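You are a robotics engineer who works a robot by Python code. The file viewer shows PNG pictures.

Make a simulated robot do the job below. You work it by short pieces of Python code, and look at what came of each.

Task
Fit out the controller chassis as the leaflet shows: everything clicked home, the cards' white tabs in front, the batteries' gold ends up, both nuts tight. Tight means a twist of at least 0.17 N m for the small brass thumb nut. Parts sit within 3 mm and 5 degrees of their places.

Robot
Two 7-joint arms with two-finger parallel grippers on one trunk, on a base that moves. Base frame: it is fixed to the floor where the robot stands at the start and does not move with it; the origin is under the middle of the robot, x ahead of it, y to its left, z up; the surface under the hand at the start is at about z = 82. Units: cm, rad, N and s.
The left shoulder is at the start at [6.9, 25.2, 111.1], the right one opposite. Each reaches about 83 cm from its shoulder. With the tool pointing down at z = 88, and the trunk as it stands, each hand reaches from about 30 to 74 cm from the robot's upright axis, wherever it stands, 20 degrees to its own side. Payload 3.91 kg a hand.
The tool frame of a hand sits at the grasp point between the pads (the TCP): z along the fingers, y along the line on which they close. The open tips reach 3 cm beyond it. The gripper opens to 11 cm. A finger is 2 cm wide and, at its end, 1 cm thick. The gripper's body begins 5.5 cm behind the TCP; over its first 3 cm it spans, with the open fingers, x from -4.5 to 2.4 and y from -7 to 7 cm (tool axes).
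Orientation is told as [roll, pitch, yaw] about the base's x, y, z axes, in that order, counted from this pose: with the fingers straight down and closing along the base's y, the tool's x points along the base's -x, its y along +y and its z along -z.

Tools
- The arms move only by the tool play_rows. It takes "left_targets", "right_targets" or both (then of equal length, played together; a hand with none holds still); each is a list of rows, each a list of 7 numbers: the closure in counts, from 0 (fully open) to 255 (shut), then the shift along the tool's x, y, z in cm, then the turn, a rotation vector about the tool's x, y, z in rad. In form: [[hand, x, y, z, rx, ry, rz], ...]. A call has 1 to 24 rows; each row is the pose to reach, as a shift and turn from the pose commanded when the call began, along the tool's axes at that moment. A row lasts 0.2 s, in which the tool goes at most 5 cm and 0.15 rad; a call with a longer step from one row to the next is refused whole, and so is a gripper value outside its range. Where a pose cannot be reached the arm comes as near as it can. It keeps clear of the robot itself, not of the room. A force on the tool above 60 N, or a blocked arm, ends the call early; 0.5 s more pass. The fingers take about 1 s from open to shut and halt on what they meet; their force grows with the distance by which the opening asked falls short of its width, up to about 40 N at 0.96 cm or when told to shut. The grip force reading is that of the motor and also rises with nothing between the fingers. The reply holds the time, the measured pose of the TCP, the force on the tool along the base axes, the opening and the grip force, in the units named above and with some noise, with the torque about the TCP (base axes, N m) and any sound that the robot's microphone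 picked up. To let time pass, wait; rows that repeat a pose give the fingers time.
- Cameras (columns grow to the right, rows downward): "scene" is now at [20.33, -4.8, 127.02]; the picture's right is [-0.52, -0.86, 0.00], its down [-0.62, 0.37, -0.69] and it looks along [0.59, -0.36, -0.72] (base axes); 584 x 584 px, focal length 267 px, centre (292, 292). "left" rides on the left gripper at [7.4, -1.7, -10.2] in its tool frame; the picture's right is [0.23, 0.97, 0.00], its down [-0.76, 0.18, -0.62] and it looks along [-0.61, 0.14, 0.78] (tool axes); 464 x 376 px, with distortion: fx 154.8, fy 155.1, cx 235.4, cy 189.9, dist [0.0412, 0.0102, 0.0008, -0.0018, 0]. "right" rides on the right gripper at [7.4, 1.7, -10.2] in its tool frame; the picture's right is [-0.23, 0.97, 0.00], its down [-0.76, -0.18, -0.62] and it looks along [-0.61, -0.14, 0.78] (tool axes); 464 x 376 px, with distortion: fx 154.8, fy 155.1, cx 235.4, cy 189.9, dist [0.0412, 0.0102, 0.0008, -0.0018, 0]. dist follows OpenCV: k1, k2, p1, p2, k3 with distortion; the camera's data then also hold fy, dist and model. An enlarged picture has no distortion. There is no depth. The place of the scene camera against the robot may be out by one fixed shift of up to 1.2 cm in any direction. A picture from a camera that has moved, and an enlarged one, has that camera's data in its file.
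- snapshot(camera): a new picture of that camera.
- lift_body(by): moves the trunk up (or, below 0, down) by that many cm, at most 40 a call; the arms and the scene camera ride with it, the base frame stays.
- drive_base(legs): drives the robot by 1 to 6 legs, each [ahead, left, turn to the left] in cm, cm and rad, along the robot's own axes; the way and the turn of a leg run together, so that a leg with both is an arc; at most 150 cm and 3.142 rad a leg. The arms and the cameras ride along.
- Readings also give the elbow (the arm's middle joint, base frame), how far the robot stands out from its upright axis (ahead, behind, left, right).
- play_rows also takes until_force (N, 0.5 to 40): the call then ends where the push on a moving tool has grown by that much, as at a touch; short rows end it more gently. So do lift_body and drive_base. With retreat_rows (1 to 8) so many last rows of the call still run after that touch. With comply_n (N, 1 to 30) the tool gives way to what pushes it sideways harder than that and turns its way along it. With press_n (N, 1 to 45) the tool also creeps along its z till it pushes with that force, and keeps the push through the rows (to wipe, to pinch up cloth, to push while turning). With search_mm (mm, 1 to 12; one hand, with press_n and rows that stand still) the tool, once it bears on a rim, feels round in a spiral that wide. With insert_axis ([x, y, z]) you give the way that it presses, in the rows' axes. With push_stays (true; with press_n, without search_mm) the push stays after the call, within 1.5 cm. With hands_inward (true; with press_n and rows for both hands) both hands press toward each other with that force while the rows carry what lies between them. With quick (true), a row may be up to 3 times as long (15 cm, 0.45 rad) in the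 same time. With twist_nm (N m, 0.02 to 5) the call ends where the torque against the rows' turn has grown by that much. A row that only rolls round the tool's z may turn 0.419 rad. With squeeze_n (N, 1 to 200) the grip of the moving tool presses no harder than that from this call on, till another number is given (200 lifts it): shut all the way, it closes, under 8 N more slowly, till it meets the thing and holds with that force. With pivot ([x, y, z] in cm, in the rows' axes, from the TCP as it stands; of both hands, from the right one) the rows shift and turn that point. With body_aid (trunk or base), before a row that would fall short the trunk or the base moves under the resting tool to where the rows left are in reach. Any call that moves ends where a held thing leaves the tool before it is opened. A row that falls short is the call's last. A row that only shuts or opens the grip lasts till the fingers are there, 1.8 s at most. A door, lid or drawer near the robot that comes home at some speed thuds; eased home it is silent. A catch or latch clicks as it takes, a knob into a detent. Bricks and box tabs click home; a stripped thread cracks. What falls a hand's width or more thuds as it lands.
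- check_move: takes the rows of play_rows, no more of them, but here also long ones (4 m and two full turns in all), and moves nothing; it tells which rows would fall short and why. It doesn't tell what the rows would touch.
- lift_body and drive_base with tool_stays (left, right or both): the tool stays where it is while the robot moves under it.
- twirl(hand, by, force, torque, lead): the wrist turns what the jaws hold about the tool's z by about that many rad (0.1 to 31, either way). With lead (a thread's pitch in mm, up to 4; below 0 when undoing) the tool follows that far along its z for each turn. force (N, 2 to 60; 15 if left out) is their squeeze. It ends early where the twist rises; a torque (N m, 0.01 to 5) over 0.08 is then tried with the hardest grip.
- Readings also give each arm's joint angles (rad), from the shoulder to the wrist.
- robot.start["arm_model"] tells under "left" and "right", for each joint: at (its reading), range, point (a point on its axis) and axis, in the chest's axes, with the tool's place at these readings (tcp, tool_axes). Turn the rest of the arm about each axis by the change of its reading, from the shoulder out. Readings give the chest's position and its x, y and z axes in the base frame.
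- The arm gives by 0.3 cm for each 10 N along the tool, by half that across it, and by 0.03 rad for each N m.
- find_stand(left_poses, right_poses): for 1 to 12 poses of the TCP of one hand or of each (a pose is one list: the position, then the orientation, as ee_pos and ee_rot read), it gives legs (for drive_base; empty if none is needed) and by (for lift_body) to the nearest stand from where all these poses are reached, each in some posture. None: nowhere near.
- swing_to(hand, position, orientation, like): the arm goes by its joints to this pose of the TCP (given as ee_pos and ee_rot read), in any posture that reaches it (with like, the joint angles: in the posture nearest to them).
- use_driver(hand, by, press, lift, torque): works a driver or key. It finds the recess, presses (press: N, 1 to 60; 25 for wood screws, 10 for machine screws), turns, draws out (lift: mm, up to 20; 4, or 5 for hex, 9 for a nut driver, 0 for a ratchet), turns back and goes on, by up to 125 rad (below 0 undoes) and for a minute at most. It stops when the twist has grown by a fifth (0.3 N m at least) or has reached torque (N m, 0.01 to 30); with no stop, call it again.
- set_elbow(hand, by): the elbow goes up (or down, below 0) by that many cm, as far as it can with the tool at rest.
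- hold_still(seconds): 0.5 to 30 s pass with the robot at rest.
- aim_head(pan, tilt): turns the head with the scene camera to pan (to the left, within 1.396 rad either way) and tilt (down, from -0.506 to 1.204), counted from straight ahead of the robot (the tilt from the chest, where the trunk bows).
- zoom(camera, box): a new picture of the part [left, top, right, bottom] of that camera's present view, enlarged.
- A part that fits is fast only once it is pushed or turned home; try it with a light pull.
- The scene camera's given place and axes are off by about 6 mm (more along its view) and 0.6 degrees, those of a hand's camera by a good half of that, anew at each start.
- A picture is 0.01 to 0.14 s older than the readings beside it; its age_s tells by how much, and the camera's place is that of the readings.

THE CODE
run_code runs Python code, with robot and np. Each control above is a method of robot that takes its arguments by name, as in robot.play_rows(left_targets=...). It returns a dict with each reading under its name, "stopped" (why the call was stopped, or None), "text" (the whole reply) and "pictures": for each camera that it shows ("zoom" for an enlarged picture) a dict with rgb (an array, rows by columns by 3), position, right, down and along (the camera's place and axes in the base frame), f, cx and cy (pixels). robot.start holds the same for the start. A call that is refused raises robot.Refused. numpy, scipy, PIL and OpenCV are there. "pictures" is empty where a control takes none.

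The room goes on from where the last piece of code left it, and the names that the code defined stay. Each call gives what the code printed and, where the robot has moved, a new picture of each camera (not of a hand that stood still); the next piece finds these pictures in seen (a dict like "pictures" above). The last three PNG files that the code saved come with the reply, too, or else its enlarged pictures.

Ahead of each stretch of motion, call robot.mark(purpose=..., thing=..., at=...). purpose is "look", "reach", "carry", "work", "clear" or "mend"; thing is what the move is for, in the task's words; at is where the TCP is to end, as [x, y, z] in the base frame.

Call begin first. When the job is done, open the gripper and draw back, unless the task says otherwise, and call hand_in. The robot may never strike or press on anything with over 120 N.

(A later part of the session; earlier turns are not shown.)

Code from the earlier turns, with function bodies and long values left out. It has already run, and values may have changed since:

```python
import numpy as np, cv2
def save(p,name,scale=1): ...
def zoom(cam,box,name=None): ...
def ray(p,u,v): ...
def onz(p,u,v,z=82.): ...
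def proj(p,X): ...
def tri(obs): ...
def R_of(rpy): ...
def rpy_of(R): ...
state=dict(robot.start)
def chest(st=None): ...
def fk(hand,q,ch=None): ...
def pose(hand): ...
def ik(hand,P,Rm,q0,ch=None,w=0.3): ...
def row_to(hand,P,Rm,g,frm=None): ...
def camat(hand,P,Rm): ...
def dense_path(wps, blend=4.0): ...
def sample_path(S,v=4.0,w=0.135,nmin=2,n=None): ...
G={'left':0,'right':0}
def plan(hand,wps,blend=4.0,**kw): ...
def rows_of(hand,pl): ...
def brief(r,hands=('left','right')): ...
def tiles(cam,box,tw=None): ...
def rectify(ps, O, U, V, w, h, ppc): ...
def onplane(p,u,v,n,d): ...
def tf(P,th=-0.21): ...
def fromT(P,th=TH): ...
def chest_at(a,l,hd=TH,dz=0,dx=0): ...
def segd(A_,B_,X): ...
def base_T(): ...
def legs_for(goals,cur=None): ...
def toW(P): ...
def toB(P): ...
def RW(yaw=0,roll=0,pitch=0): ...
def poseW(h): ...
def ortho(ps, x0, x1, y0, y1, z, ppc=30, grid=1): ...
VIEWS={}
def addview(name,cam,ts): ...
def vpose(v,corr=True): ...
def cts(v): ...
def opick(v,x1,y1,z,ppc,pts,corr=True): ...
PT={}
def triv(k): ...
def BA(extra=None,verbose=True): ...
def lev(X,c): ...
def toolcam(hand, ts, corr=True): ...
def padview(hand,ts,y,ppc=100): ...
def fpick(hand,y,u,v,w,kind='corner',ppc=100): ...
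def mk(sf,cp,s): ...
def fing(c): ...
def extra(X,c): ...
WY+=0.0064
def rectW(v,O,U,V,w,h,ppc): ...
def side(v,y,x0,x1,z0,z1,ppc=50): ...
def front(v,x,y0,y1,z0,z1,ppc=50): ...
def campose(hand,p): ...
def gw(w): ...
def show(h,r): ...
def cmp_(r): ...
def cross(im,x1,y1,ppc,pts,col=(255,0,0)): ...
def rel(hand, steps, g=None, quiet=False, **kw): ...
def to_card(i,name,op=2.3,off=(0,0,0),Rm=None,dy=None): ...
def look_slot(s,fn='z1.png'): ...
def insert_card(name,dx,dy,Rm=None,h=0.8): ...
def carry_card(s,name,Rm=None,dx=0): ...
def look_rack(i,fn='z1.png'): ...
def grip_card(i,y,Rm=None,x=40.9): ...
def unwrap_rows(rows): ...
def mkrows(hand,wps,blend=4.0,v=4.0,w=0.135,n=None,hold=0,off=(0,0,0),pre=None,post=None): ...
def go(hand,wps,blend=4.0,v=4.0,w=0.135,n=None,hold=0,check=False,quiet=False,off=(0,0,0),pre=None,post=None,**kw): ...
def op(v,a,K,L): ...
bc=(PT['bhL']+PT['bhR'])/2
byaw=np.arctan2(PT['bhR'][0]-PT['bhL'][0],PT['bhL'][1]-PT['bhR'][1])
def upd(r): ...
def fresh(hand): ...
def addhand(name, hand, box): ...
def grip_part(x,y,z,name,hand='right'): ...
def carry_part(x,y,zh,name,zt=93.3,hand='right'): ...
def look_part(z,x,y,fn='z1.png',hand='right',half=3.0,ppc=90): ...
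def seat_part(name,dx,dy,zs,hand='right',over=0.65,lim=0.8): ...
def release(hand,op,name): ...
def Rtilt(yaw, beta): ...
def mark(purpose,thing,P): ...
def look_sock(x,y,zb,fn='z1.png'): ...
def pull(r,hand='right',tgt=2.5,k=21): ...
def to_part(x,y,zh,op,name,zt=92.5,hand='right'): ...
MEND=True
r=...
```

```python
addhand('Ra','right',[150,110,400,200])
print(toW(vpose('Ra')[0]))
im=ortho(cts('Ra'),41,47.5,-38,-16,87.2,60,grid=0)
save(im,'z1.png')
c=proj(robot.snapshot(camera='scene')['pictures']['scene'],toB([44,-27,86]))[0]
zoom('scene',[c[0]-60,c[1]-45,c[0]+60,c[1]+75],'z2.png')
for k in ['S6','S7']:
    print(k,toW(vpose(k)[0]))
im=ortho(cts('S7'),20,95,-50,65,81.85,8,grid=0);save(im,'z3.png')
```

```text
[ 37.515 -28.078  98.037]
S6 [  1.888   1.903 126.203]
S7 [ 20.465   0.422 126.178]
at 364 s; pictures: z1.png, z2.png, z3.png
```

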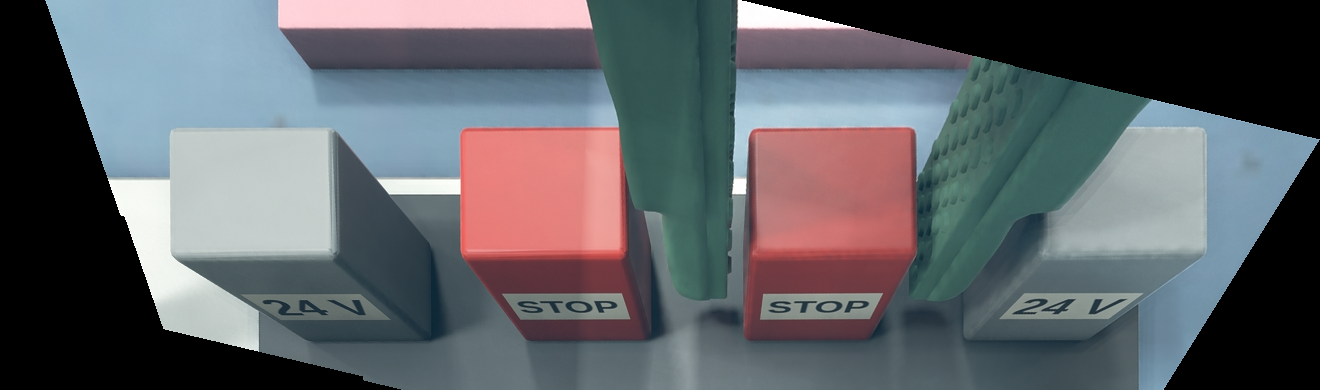

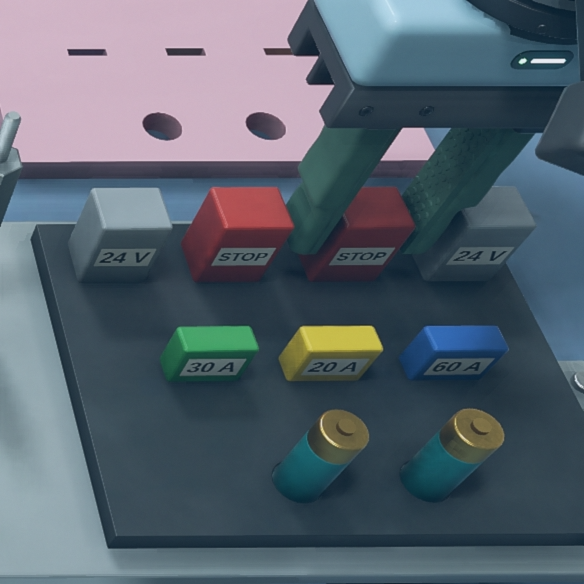

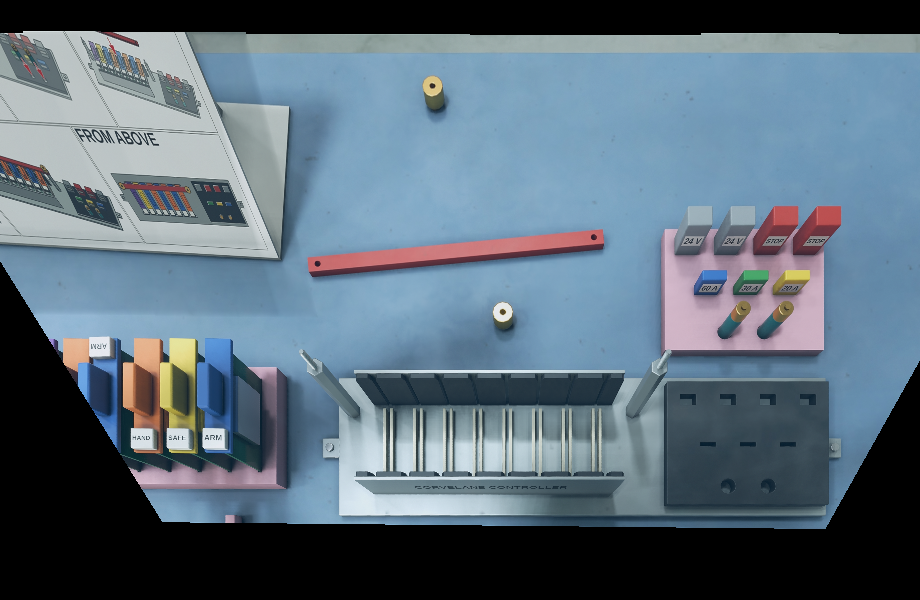

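```python
MEND=False
addview('Sf','scene',tiles('scene',[0,380,584,480]))
im=ortho(cts('Sf'),-10,70,-100,100,0,5);save(im,'z1.png')
print(PT)
```

```text
{'pFL': array([30.402, 22.235, 82.537]), 'pBL': array([47.276, 22.234, 82.544]), 'tabB': array([40.017, 24.444, 82.181]), 'tabF': array([37.671, 24.452, 82.112]), 'wB': array([44.783, 17.879, 88.04 ]), 'wF': array([32.974, 17.894, 88.034]), 'gB': array([43.912, 17.865, 82.647]), 'wFb': array([32.968, 17.857, 82.685]), 'r1': array([43.115, 16.483, 83.387]), 'r4': array([43.118,  5.701, 83.386]), 'r8': array([43.105, -8.669, 83.394]), 'nBL': array([ 46.186, -17.686,  83.649]), 'nBR': array([ 46.219, -37.011,  83.646]), 'nFR': array([ 31.493, -37.025,  83.649]), 'nFL': array([ 31.496, -17.695,  83.645]), 'h1': array([ 44.692, -19.218,  83.648]), 'h2': array([ 44.687, -23.986,  83.655]), 'h3': array([ 44.709, -28.784,  83.654]), 'h4': array([ 44.696, -33.588,  83.656]), 'f1': array([ 38.897, -21.612,  83.655]), 'f2': array([ 38.927, -26.416,  83.654]), 'f3': array([ 38.916, -31.19 ,  83.653]), 'b1': array([ 33.679, -24.963,  83.652]), 'b2': array([ 33.683, -29.773,  83.648]), 'pFR': array([ 30.429, -37.613,  82.544]), 'pBR': array([ 47.275, -37.556,  82.54 ]), 'c1': array([46.643, 32.026, 90.18 ]), 'c2': array([46.671, 35.662, 90.172]), 'c3': array([46.676, 39.276, 90.146]), 'c5': array([46.674, 46.468, 90.153]), 'c6': array([46.66 , 50.053, 90.152]), 'c8': array([46.65 , 57.228, 90.175]), 't1': array([37.304, 31.89 , 90.615]), 't2': array([37.299, 35.473, 90.628]), 't3': array([37.287, 39.062, 90.654]), 't5': array([37.293, 46.273, 90.644]), 't6': array([37.285, 49.858, 90.67 ]), 't8': array([37.275, 57.04 , 90.681]), 'k1': array([43.052, 31.269, 91.896]), 'k2': array([43.059, 34.884, 91.875]), 'k3': array([43.064, 38.507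, 91.859]), 'k4': array([43.04 , 42.836, 91.883]), 'k5': array([43.071, 45.694, 91.875]), 'k6': array([43.069, 49.302, 91.863]), 'k7': array([43.075, 53.68 , 91.844]), 'k8': array([43.056, 56.472, 91.878]), 'kFL': array([33.905, 58.294, 83.738]), 'kFR': array([33.905, 29.136, 83.755]), 's8': array([35.287, 56.31 , 83.759]), 's7': array([35.283, 52.699, 83.799]), 's6': array([35.281, 49.106, 83.791]), 's5': array([35.28 , 45.511, 83.773]), 's4': array([35.279, 41.913, 83.783]), 's3': array([35.279, 38.315, 83.779]), 's2': array([35.279, 34.721, 83.788]), 's1': array([35.275, 31.123, 83.785]), 'kBR': array([47.866, 29.114, 83.751]), 'yFR': array([ 50.47 , -37.015,  82.965]), 'yBL': array([ 65.211, -17.646,  82.973]), 'rBR1': array([ 64.056, -21.467,  86.568]), 'rBR2': array([ 64.044, -26.264,  86.581]), 'rBR3': array([ 64.062, -31.071,  86.532]), 'rBR4': array([ 64.075, -35.876,  86.52 ]), 'rFR1': array([ 61.953, -21.475,  86.559]), 'rbL1': array([ 61.999, -18.818,  83.051]), 'uBR1': array([ 58.179, -23.947,  85.145]), 'uBR2': array([ 58.205, -28.758,  85.113]), 'uBR3': array([ 58.194, -33.552,  85.124]), 'uFR1': array([ 57.102, -23.946,  85.143]), 'ubL1': array([ 57.088, -21.132,  83.08 ]), 'bt1': array([ 52.625, -24.949,  86.671]), 'bt2': array([ 52.662, -29.759,  86.629]), 'bhL': array([61.406, 24.908, 82.527]), 'bhR': array([64.62 , -9.097, 82.611]), 'bBL': array([62.189, 26.156, 82.48 ]), 'bBR': array([ 65.592, -10.211,  82.574]), 'bFLb': array([60.441, 25.98 , 81.754]), 'n1': array([54.766,  2.069, 83.448]), 'stL': array([43.187, 20.418, 93.239]), 'hxL': array([43.163, 20.4  , 91.046]), 'stR': array([ 43.172, -13.748,  93.238]), 'hxR': array([ 43.237, -13.787,  90.951]), 'n2': array([82.236, 10.577, 83.282])}
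at 364 s; pictures: z1.png
```

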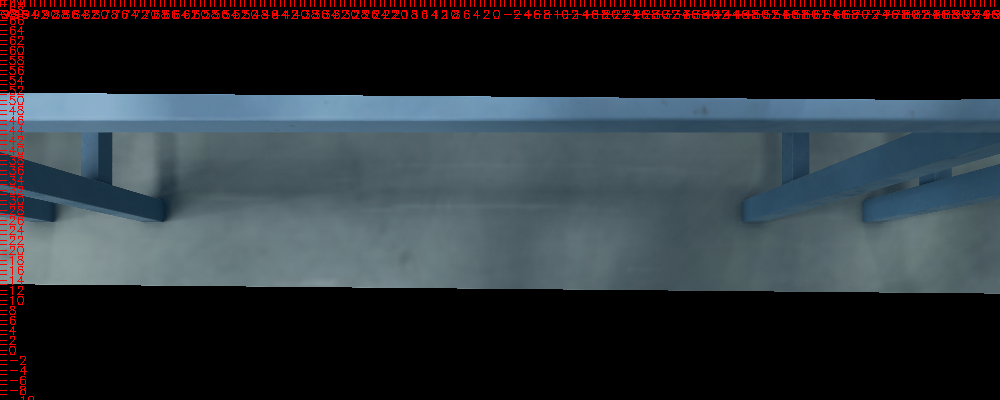

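```python
fresh('right');P=poseW('right')[0]
mark('clear','red STOP relay',[P[0]+1,P[1],101])
r=go('right',[([P[0],P[1],93],None),([P[0]+1,P[1],101],RW(0))],blend=3)
print(r['text'].split('\n')[-1])
fresh('left');print(poseW('left'))
def baseW():
    x,y,h=state['robot x, y, heading'];return toW([x,y,0])[:2],h-WY
print(baseW())
```

```text
t 365.2 right W [ 45.09 -29.95 100.94] rpy [0.002 0.    0.006] F [0.037 0.314 0.   ] M [ 0.02   0.004 -0.02 ] w 3.35 gf 0.1 | stopped: None
   cam-pose [ 45.087 -29.952 100.94 ] [0.002 0.    0.006]
head pan, tilt: [0.0, 0.948]
(array([52.094,  9.009, 99.98 ]), array([-0.006,  0.009, -1.473]))
(array([-10.061,   0.067]), -0.008992653589793509)
at 365 s; pictures: scene, right
```

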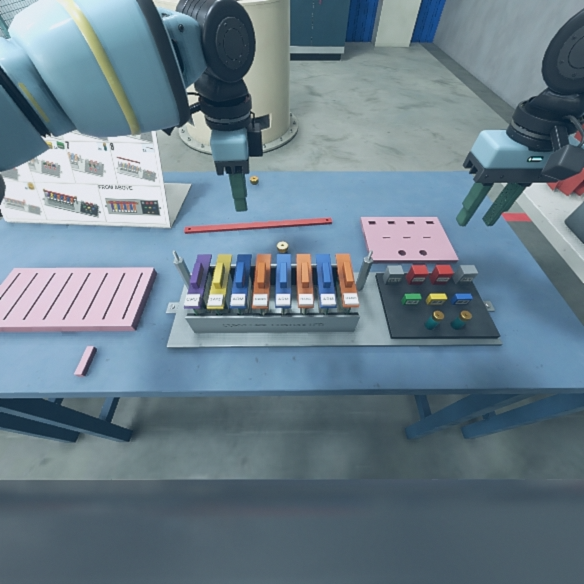

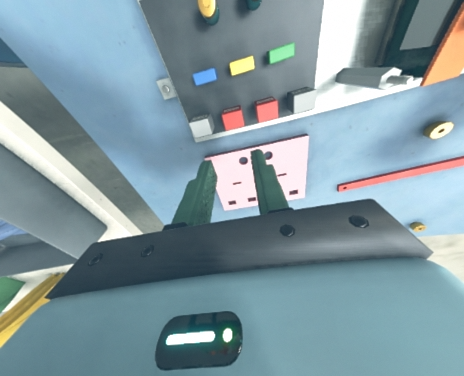

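```python
print(toW(state['left_elbow']),toW(state['right_elbow']))
(bx,by),h=baseW()
d=np.array([14-bx,-6-by]);c,s=np.cos(h),np.sin(h)
leg=[float(c*d[0]+s*d[1]),float(-s*d[0]+c*d[1]),0.0];print(leg)
mark('reach','far brass thumb nut',poseW('left')[0]+[d[0],d[1],0])
r=upd(robot.drive_base(legs=[leg]));print(r['stopped'],baseW())
fresh('left');fresh('right');print(poseW('left'),poseW('right'))
```

```text
[ 29.52   29.968 116.54 ] [ 20.706 -47.964 114.41 ]
[24.114952089193988, -5.850395254200833, 0.0]
None (array([13.752, -5.779]), -0.003992653589793171)
(array([75.66 ,  3.327, 99.9  ]), array([-0.007,  0.011, -1.47 ])) (array([ 68.946, -35.717, 100.9  ]), array([0.002, 0.   , 0.01 ]))
at 367 s; pictures: scene, right, left
```

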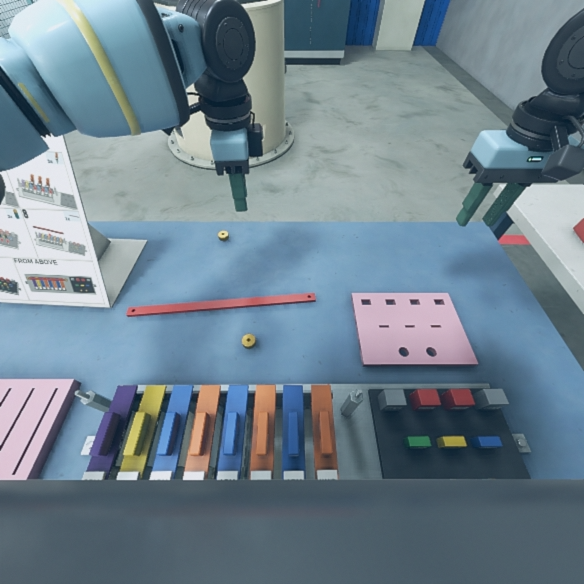

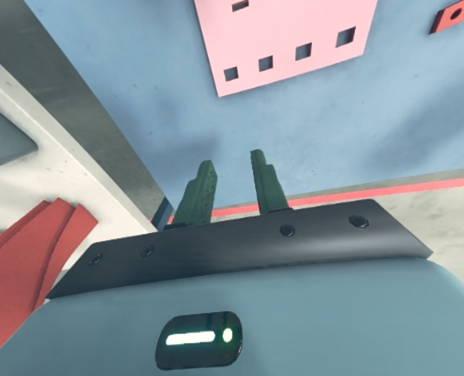

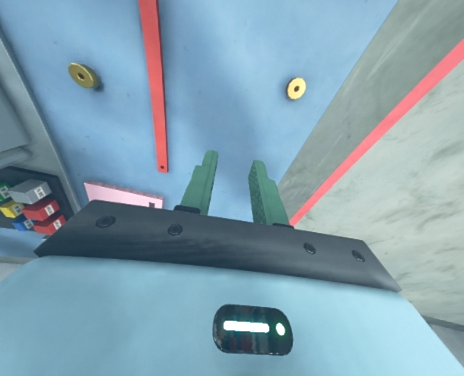

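```python
addhand('La','left',[270,62,322,112]);print(VIEWS['La']['dcam'],toW(vpose('La')[0]))
addview('Sa','scene',tiles('scene',[200,215,250,255]));print(toW(vpose('Sa')[0]))
ims=[]
for v in('La','Sa','S7'):
    im=ortho(cts(v),79.7,84.7001,8.1,13.1001,83.35,90,grid=1)
    ims.append(cross(im,84.7,13.1,90,[(82.24,10.58)]))
save(np.hstack(ims),'z1.png')
zoom('left',[270,65,322,110],'z2.png')
addview('Sb','scene',tiles('scene',[225,320,275,360]))
zoom('left',[55,50,115,100],'z3.png')
```

```text
[-0.109  0.223 -0.123] [ 73.564  10.044 109.739]
[ 34.09   -5.248 126.495]
at 367 s; pictures: z1.png, z2.png, z3.png
```

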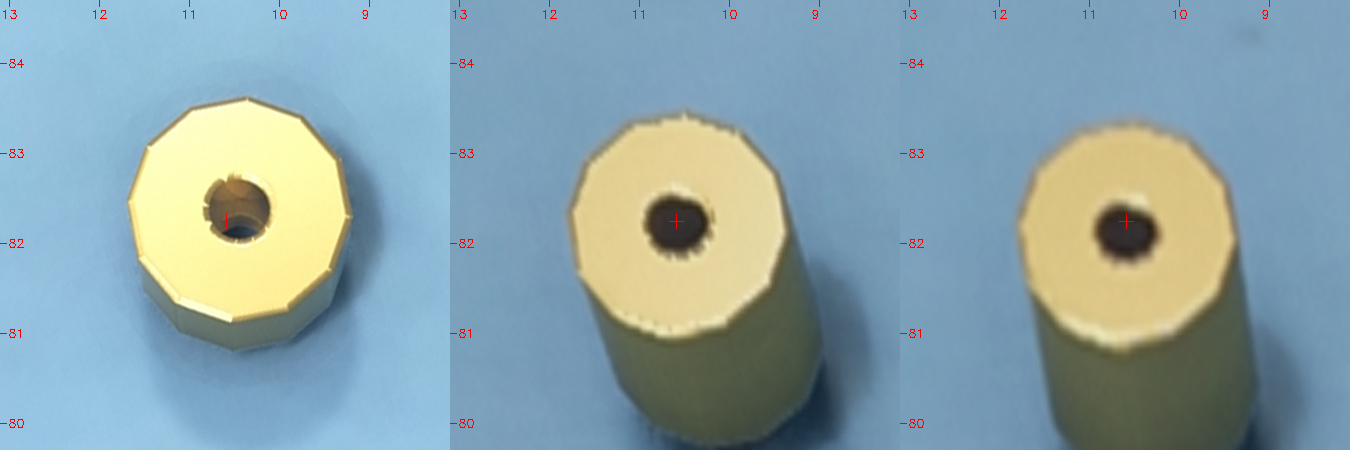

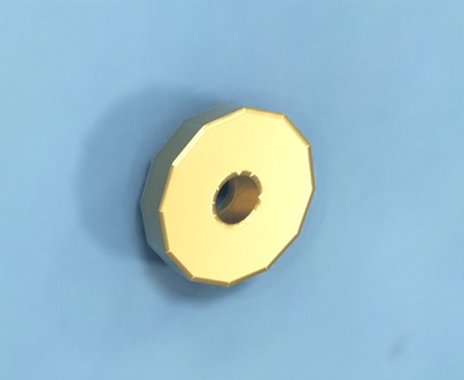

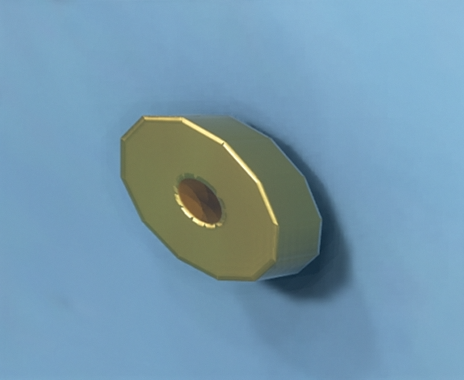

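```python
N2=np.array([82.35,10.46]);YN=-1.372
wp=[([N2[0],N2[1],92],RW(YN),gw(4.0)),([N2[0],N2[1],88.2],None)]
go('left',[([N2[0],N2[1],92],RW(YN),gw(4.0)),([N2[0],N2[1],85.5],None)],check=True)
go('left',wp,check=True)
```

```text
7 every row is in reach
6 every row is in reach
at 367 s; pictures: scene
```

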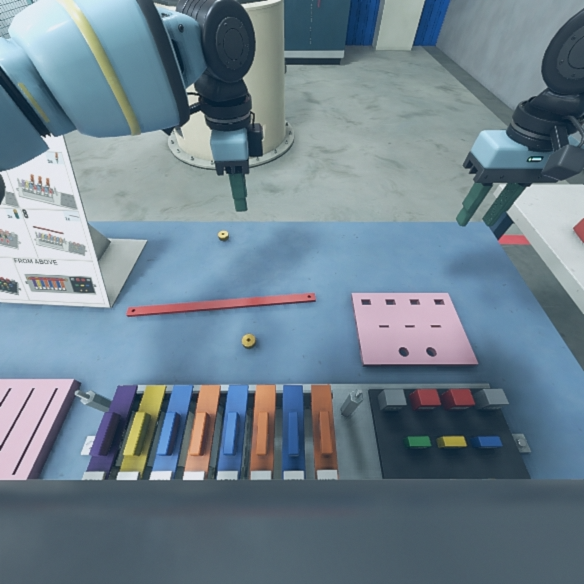

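```python
mark('reach','far brass thumb nut',[N2[0],N2[1],85.5])
r=go('left',wp)
def look_nut(hand,x,y,z,fn='z1.png',half=2.5,extra=()):
    v=hand[0].upper()+'a'
    c=proj(robot.snapshot(camera=hand)['pictures'][hand],toB([x,y,z]))[0]
    addhand(v,hand,[c[0]-45,c[1]-40,c[0]+45,c[1]+40]);print('dcam',VIEWS[v]['dcam'],'cam',toW(vpose(v)[0]),'pose',*poseW(hand))
    c=proj(robot.snapshot(camera='scene')['pictures']['scene'],toB([x,y,z]))[0]
    addview('Sa','scene',tiles('scene',[c[0]-35,c[1]-35,c[0]+35,c[1]+35]));print('scene',toW(vpose('Sa')[0]))
    ims=[]
    for vv,zz in [(v,z),('Sa',z)]+[(v,e) for e in extra]:
        im=ortho(cts(vv),x-half,x+half+1e-4,y-half,y+half+1e-4,zz,100,grid=0)
        ims.append(cross(im,x+half,y+half,100,[(x,y)]))
    save(np.hstack(ims),fn)
look_nut('left',N2[0],N2[1],83.35,extra=(85.1,))
```

```text
t 368.9 left W [82.34 10.5  88.41] rpy [-0.001 -0.004 -1.374] F [-0.26   0.763  0.6  ] M [-0.014 -0.033 -0.02 ] w 4.0 gf 0.1 | stopped: None
   cam-pose [82.339 10.495 88.41 ] [-0.001 -0.004 -1.374]
dcam [-0.113  0.167 -0.306] cam [79.51  17.088 98.149] pose [82.339 10.495 88.41 ] [-0.001 -0.004 -1.374]
scene [ 34.053  -5.265 126.515]
at 369 s; pictures: scene, left, z1.png
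```

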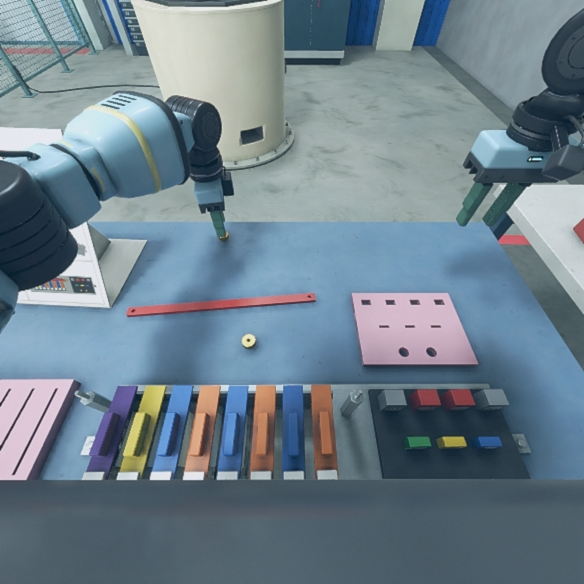

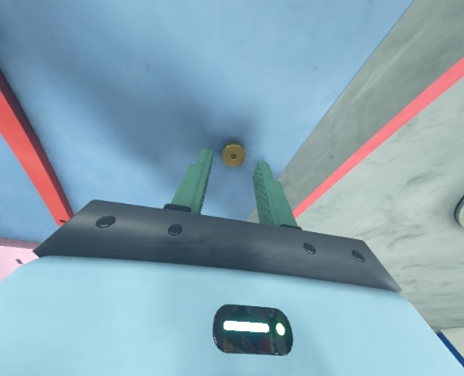

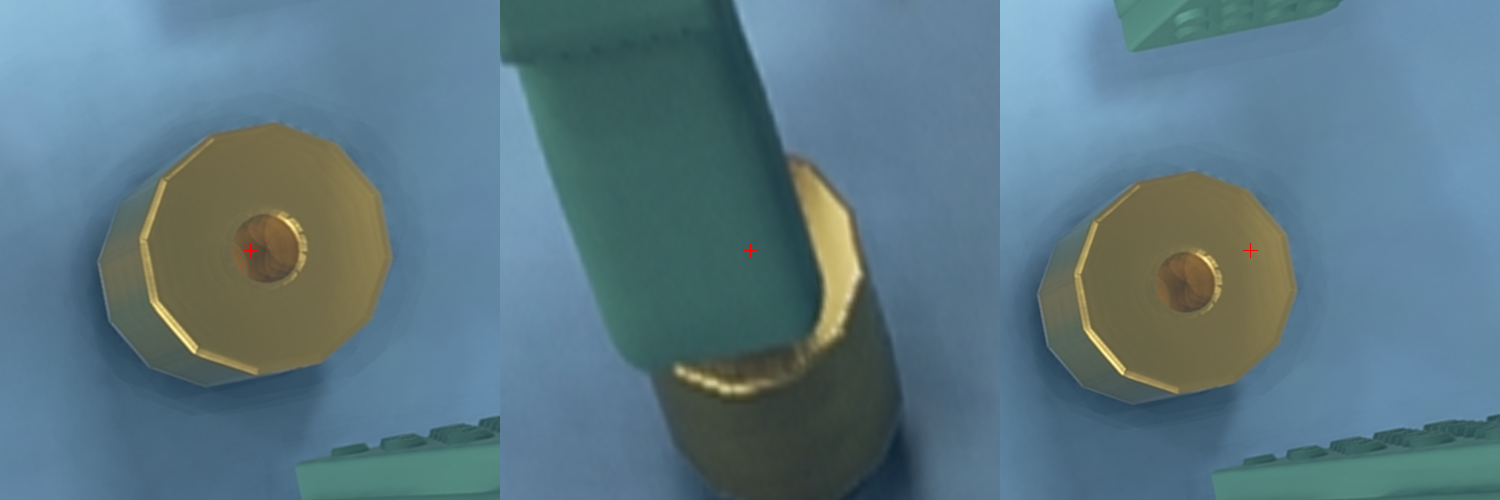

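```python
mark('reach','far brass thumb nut',[82.33,10.41,85.55])
r=go('left',[([82.33,10.41,86.6],None),([82.33,10.41,85.5],None)],v=1.2,blend=0.5,hold=1)
look_nut('left',*poseW('left')[0][:2],83.6,extra=(82.6,))
```

```text
t 370.0 left W [82.36 10.54 85.31] rpy [-0.001 -0.002 -1.374] F [-0.392 -0.081 -0.2  ] M [-0.047 -0.02   0.02 ] w 4.0 gf 0.1 | stopped: None
   cam-pose [82.36  10.541 85.31 ] [-0.001 -0.002 -1.374]
dcam [-0.052  0.109 -0.126] cam [79.524 17.131 95.048] pose [82.36  10.541 85.31 ] [-0.001 -0.002 -1.374]
scene [ 34.053  -5.265 126.515]
at 370 s; pictures: scene, left, z1.png
```

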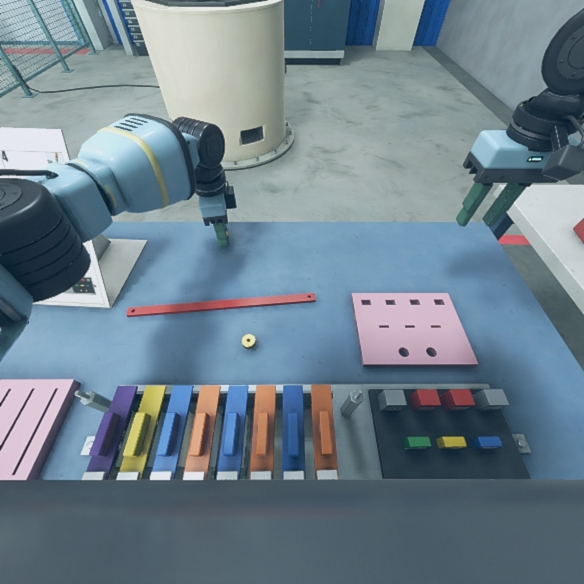

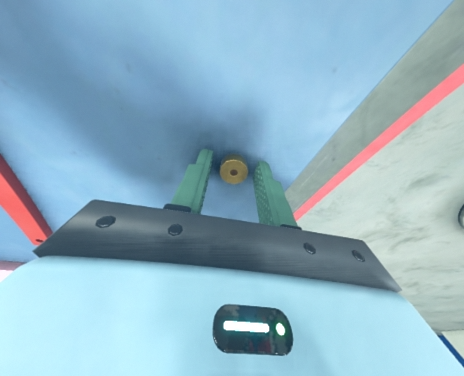

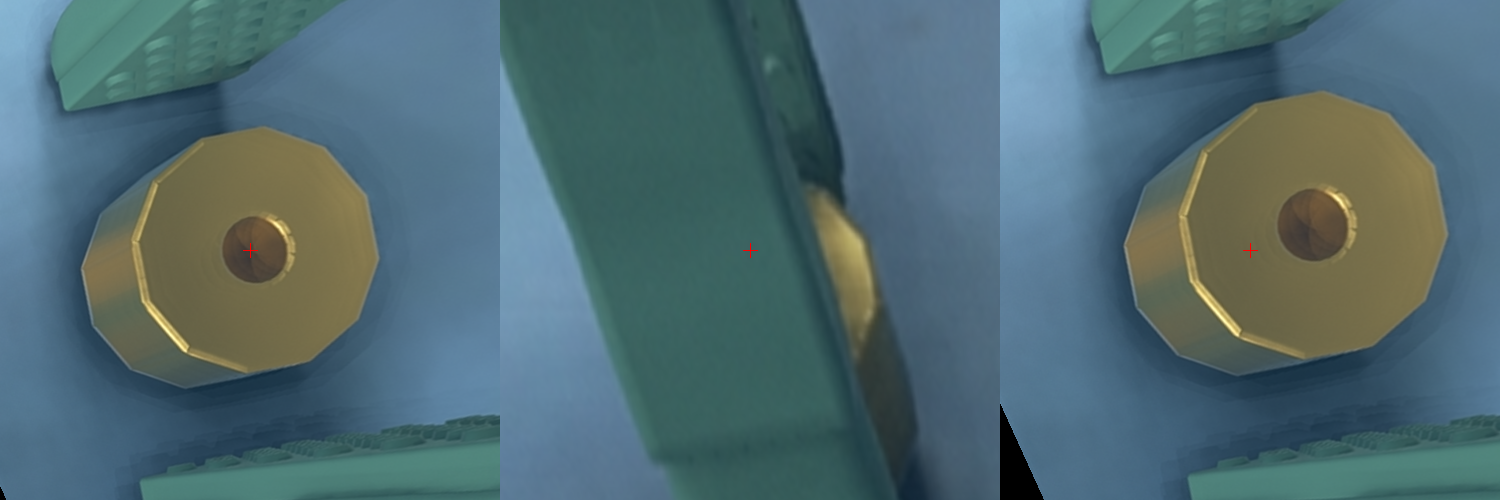

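```python
r=rel('left',[[0,0,0.15,gw(3.2)],[0,0,0.15,255],[0,0,0.15,255]])
look_nut('left',*poseW('left')[0][:2],83.6)
```

```text
t 370.9 left W [82.38 10.46 85.52] rpy [-0.001 -0.004 -1.374] F [ 0.645  0.337 -0.6  ] M [ 0.031 -0.004 -0.01 ] w 2.39 gf 39.9 | stopped: None
dcam [ 0.023  0.039 -0.17 ] cam [79.522 17.052 95.253] pose [82.376 10.462 85.52 ] [-0.001 -0.004 -1.374]
scene [ 34.102  -5.255 126.365]
at 371 s; pictures: scene, left, z1.png
```

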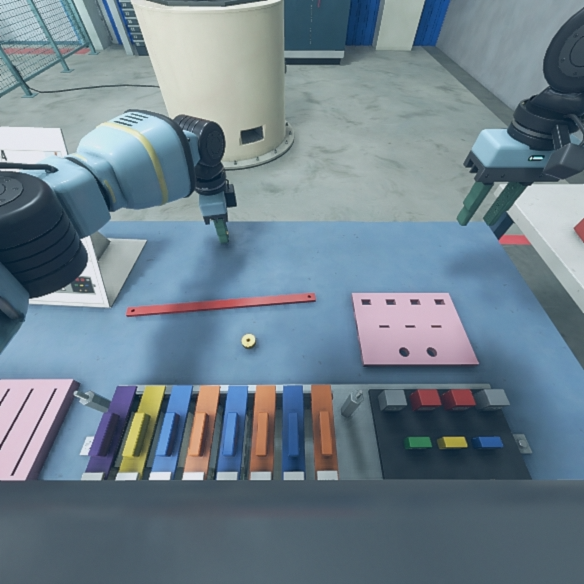

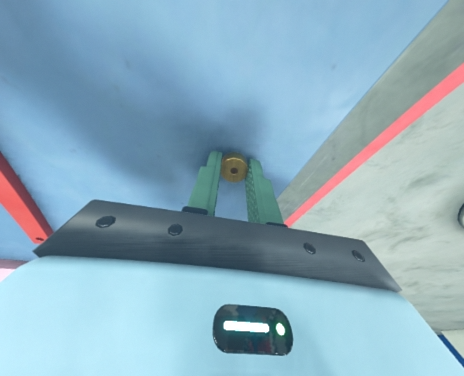

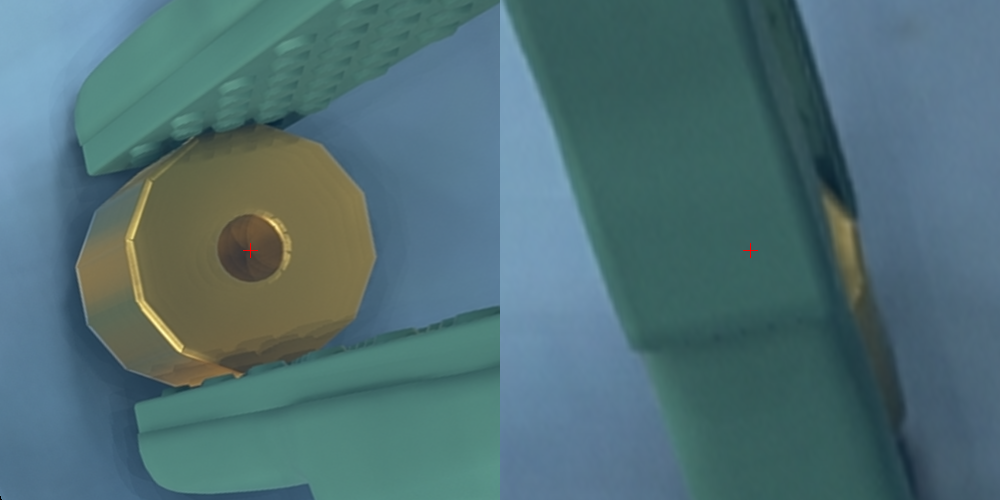

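```python
(bx,by),h=baseW();d=np.array([3-bx,6-by])
WL=np.array([43.2,23.5,103.]);T=WL-[d[0],d[1],0];print(T)
P=poseW('left')[0]
wp=[([P[0]-0.5,P[1],91],None),([T[0]+8,T[1],101],None),(T,RW(-np.pi/2))]
t=go('left',wp,check=True,blend=5)
assert 'every row' in t
mark('carry','far brass thumb nut',T)
r=go('left',wp,blend=5)
assert abs(r['left_gripper_width']-2.39)<0.1
c,s=np.cos(h),np.sin(h)
leg=[float(c*d[0]+s*d[1]),float(-s*d[0]+c*d[1]),0.0];print(leg)
mark('carry','far brass thumb nut',WL)
r=upd(robot.drive_base(legs=[leg]));print(r['stopped'],baseW())
fresh('left');fresh('right');print(poseW('left'),poseW('right'),toW(state['left_elbow']),toW(state['right_elbow']),state['left_joint angles'])
```

```text
[ 53.986  11.708 103.   ]
11 every row is in reach
t 373.6 left W [ 53.88  11.5  102.95] rpy [ 0.003 -0.002 -1.567] F [ 0.02  -0.098 -1.6  ] M [-0.002  0.01   0.01 ] w 2.39 gf 39.6 | stopped: None
   cam-pose [ 53.877  11.501 102.95 ] [ 0.003 -0.002 -1.567]
[-10.832900563854466, 11.749020526538434, 0.0]
None (array([2.576, 6.219]), -0.0009926535897935018)
(array([ 43.106,  23.614, 102.84 ]), array([ 0.003, -0.002, -1.565])) (array([ 58.4  , -23.609, 101.06 ]), array([0.   , 0.   , 0.012])) [ 34.392  52.958 118.26 ] [ 34.361 -42.245 114.24 ] [2.344, 0.794, -1.531, 2.152, 1.859, -1.658, -0.188]
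at 376 s; pictures: scene, right, left
```

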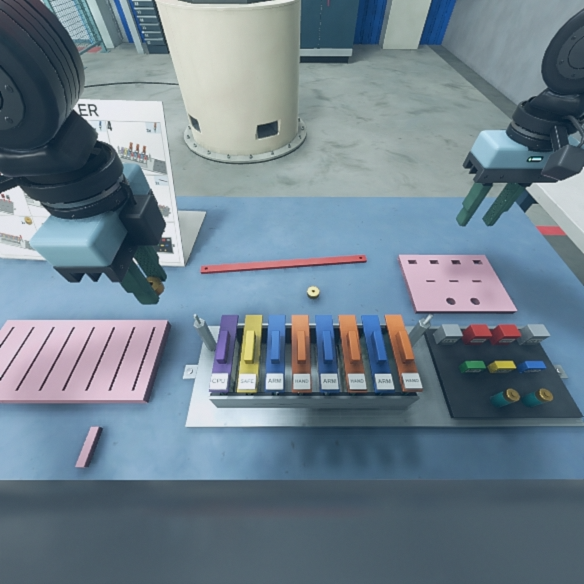

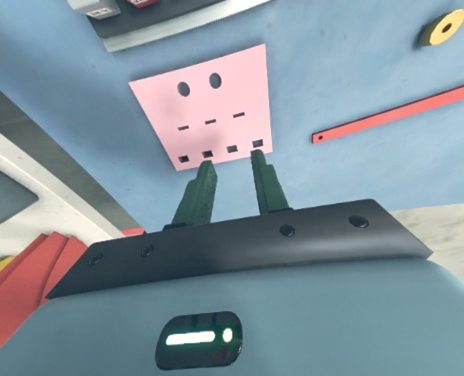

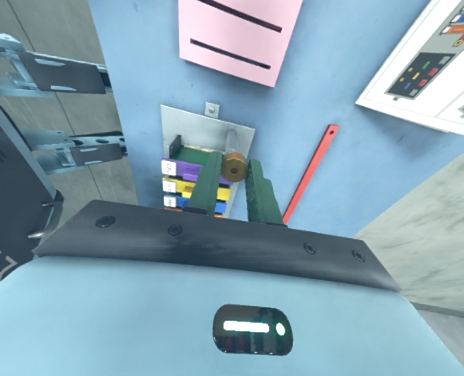

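```python
addview('S11','scene',tiles('scene',[180,240,450,345]));print(toW(vpose('S11')[0]))
ims=[]
for k,z in(('bhL',82.57),('bhR',82.57),('n1',83.35),('stL',93.24),('stR',93.24)):
    x,y=PT[k][:2]
    im=ortho(cts('S11'),x-1.5,x+1.5001,y-1.5,y+1.5001,z,100,grid=0);ims.append(cross(im,x+1.5,y+1.5,100,[(x,y)]))
save(np.hstack(ims),'z1.png')
addhand('L11','left',[205,110,345,200]);addhand('R11','right',[295,10,464,160])
ims=[]
for v,k,z in(('L11','bhL',82.57),('R11','bhR',82.57),('R11','n1',83.35),('L11','hxL',91.0)):
    x,y=PT[k][:2]
    im=ortho(cts(v),x-1.5,x+1.5001,y-1.5,y+1.5001,z,100,grid=0);ims.append(cross(im,x+1.5,y+1.5,100,[(x,y)]))
save(np.hstack(ims),'z2.png')
zoom('left',[195,115,275,220],'z3.png')
print(VIEWS['L11']['dcam'],VIEWS['R11']['dcam'],bc,byaw)
```

```text
[ 23.276   6.713 126.525]
[-0.011 -0.04  -0.05 ] [-0.141 -0.054 -0.106] [63.013  7.905 82.569] 0.09422671493751668
at 376 s; pictures: z1.png, z2.png, z3.png
```

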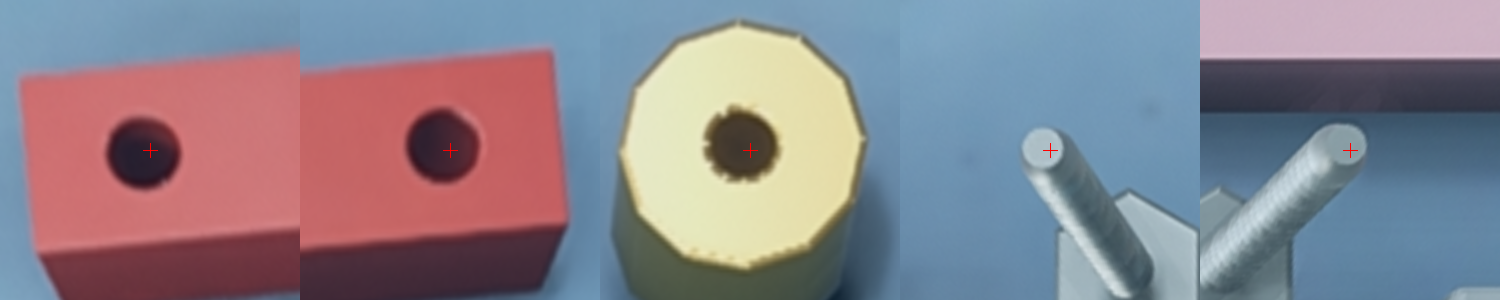

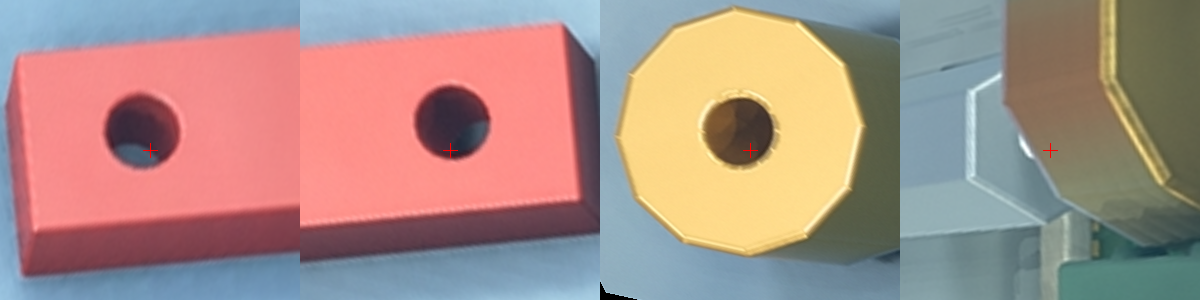

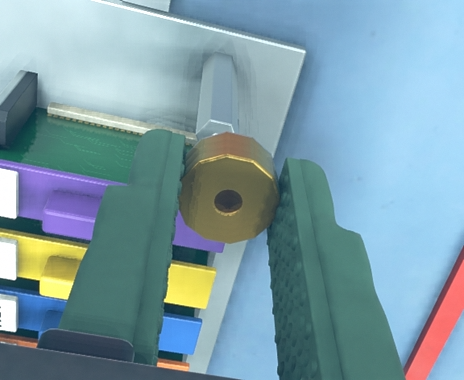

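```python
YB=np.pi/2+byaw
wp=[([62.5,3,94],None),([63.2,7.88,90.5],RW(YB),gw(3.2)),([63.2,7.88,87.5],None)]
t=go('right',wp,check=True,blend=3)
assert 'every row' in t
mark('reach','red bar',[63.2,7.88,85.2])
r=go('right',wp,blend=3)
print(state['right_joint angles'])
look_nut('right',*poseW('right')[0][:2],82.57,half=3)
```

```text
22 every row is in reach
t 380.5 right W [63.15  7.95 87.33] rpy [ 0.     -0.001   1.6642] F [ 0.507  0.513 -0.6  ] M [ 0.024 -0.016 -0.02 ] w 3.27 gf 0.2 | stopped: None
   cam-pose [63.146  7.952 87.33 ] [ 0.    -0.001  1.664]
[1.997, -0.03, -1.599, 0.915, 1.525, -1.503, -0.717]
dcam [-0.003 -0.039  0.037] cam [61.995  1.063 96.835] pose [63.146  7.952 87.33 ] [ 0.    -0.001  1.664]
scene [ 23.364   6.68  126.305]
at 380 s; pictures: scene, right, z1.png
```

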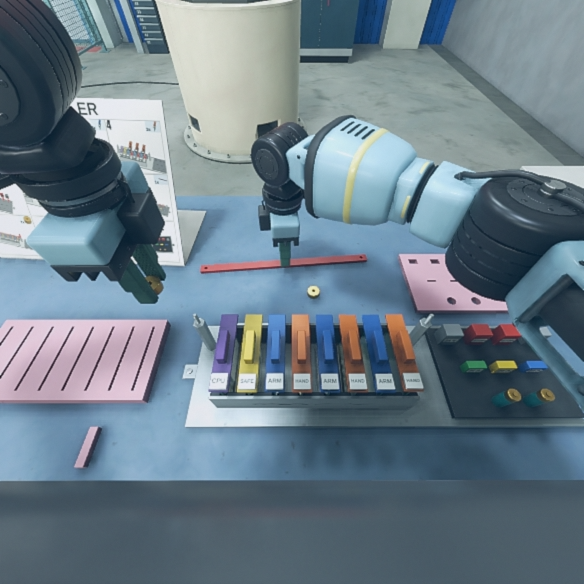

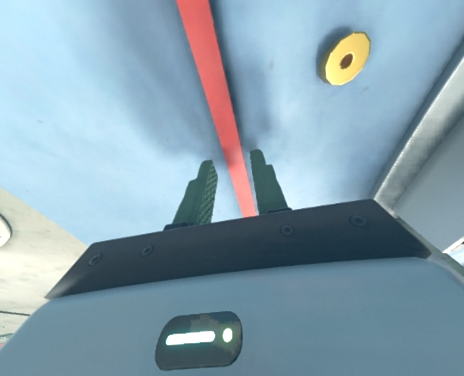

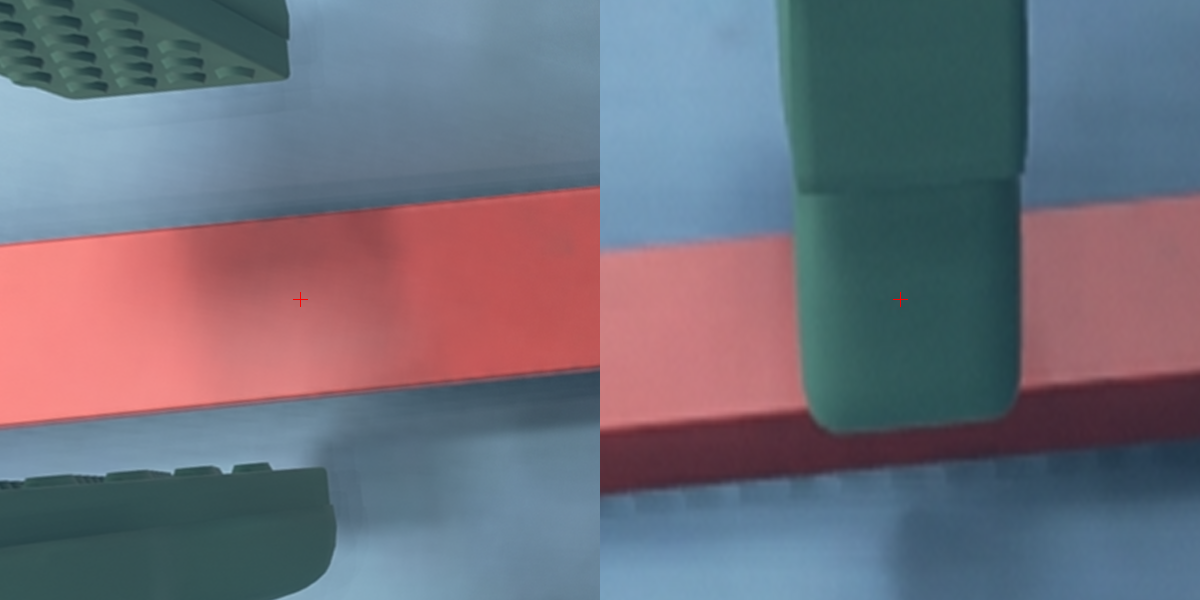

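```python
addview('Sa','scene',tiles('scene',[190,240,380,285]));print(toW(vpose('Sa')[0]))
ims=[]
for (x,y),z in((PT['bhL'][:2],82.57),(PT['bhR'][:2],82.57),((60.4,7.65),84.8)):
    im=ortho(cts('Sa'),x-1.5,x+1.5001,y-1.5,y+1.5001,z,100,grid=0);ims.append(cross(im,x+1.5,y+1.5,100,[(x,y)]))
im=front('Sa',60.4,6.15,9.15001,83.9,86.9001,100);ims.append(im[:300,:300])
save(np.hstack(ims),'z1.png')
```

```text
[ 23.364   6.68  126.305]
at 380 s; pictures: z1.png
```

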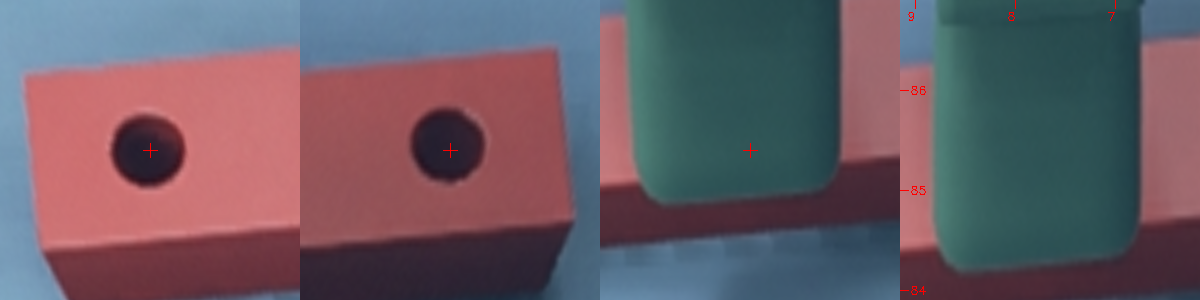

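```python
fresh('right');P=poseW('right')[0];dz=85.15-P[2]
r=rel('right',[[-0.06,-0.08,dz*0.4,gw(3.0)],[-0.06,-0.08,dz*0.75,gw(2.8)],[-0.06,-0.08,dz,gw(2.6)],[-0.06,-0.08,dz,gw(2.6)]])
addview('Sa','scene',tiles('scene',[190,240,380,290]));print(toW(vpose('Sa')[0]))
ims=[]
for (x,y),z in((PT['bhL'][:2],82.57),(PT['bhR'][:2],82.57)):
    im=ortho(cts('Sa'),x-1.5,x+1.5001,y-1.5,y+1.5001,z,100,grid=0);ims.append(cross(im,x+1.5,y+1.5,100,[(x,y)]))
im=front('Sa',60.6,6.15,9.15001,81.2,84.2001,100);ims.append(im[:300,:300])
save(np.hstack(ims),'z1.png')
zoom('right',[185,120,285,200],'z2.png')
```

```text
t 381.8 right W [63.11  7.78 85.14] rpy [ 0.     -0.001   1.6642] F [-0.51  -0.003 -0.1  ] M [0.018 0.014 0.02 ] w 2.59 gf 0.1 | stopped: None
[ 23.362   6.69  126.305]
at 382 s; pictures: scene, right, z1.png, z2.png
```

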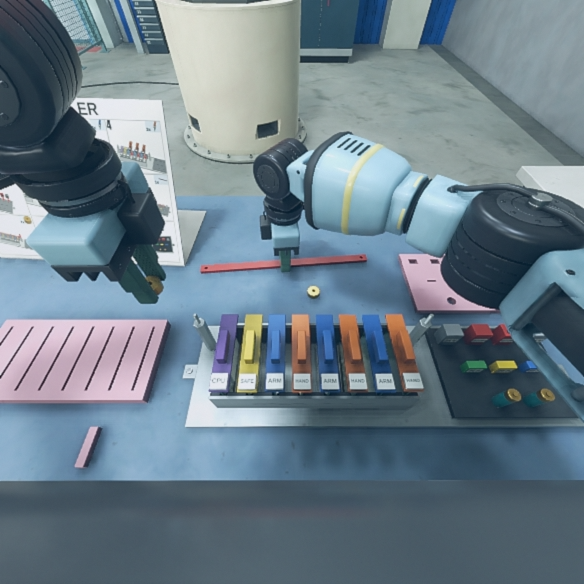

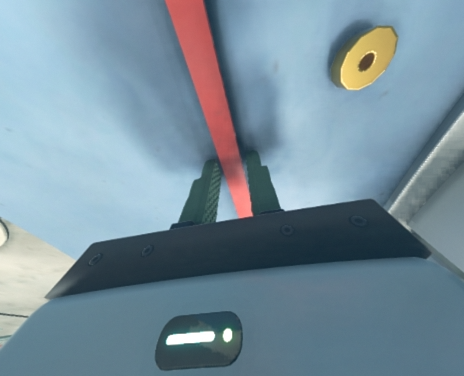

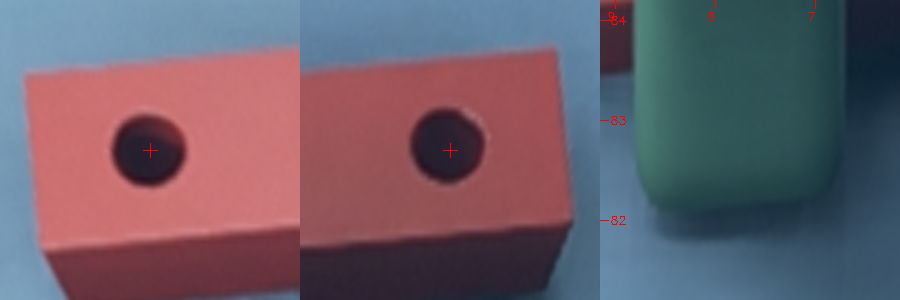

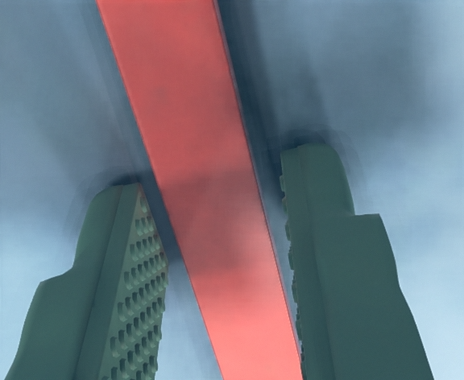

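```python
r=rel('right',[[0,0,-0.13,gw(2.2)],[0,0,-0.13,255],[0,0,-0.13,255]])
ZGB=r['right_ee_pos'][2]
addview('Sa','scene',tiles('scene',[190,240,380,290]));print(toW(vpose('Sa')[0]))
ims=[]
for (x,y),z in((PT['bhL'][:2],82.57),(PT['bhR'][:2],82.57)):
    im=ortho(cts('Sa'),x-1.5,x+1.5001,y-1.5,y+1.5001,z,100,grid=0);ims.append(cross(im,x+1.5,y+1.5,100,[(x,y)]))
im=front('Sa',61.0,6.15,9.15001,81.2,84.2001,100);ims.append(im[:300,:300])
save(np.hstack(ims),'z1.png')
zoom('right',[185,120,285,200],'z2.png')
```

```text
t 382.7 right W [62.94  7.81 85.19] rpy [ 0.     -0.001   1.6642] F [0.78  0.672 2.1  ] M [ 0.014 -0.018  0.   ] w 1.73 gf 40.1 | stopped: None
[ 23.362   6.69  126.305]
at 383 s; pictures: scene, right, z1.png, z2.png
```

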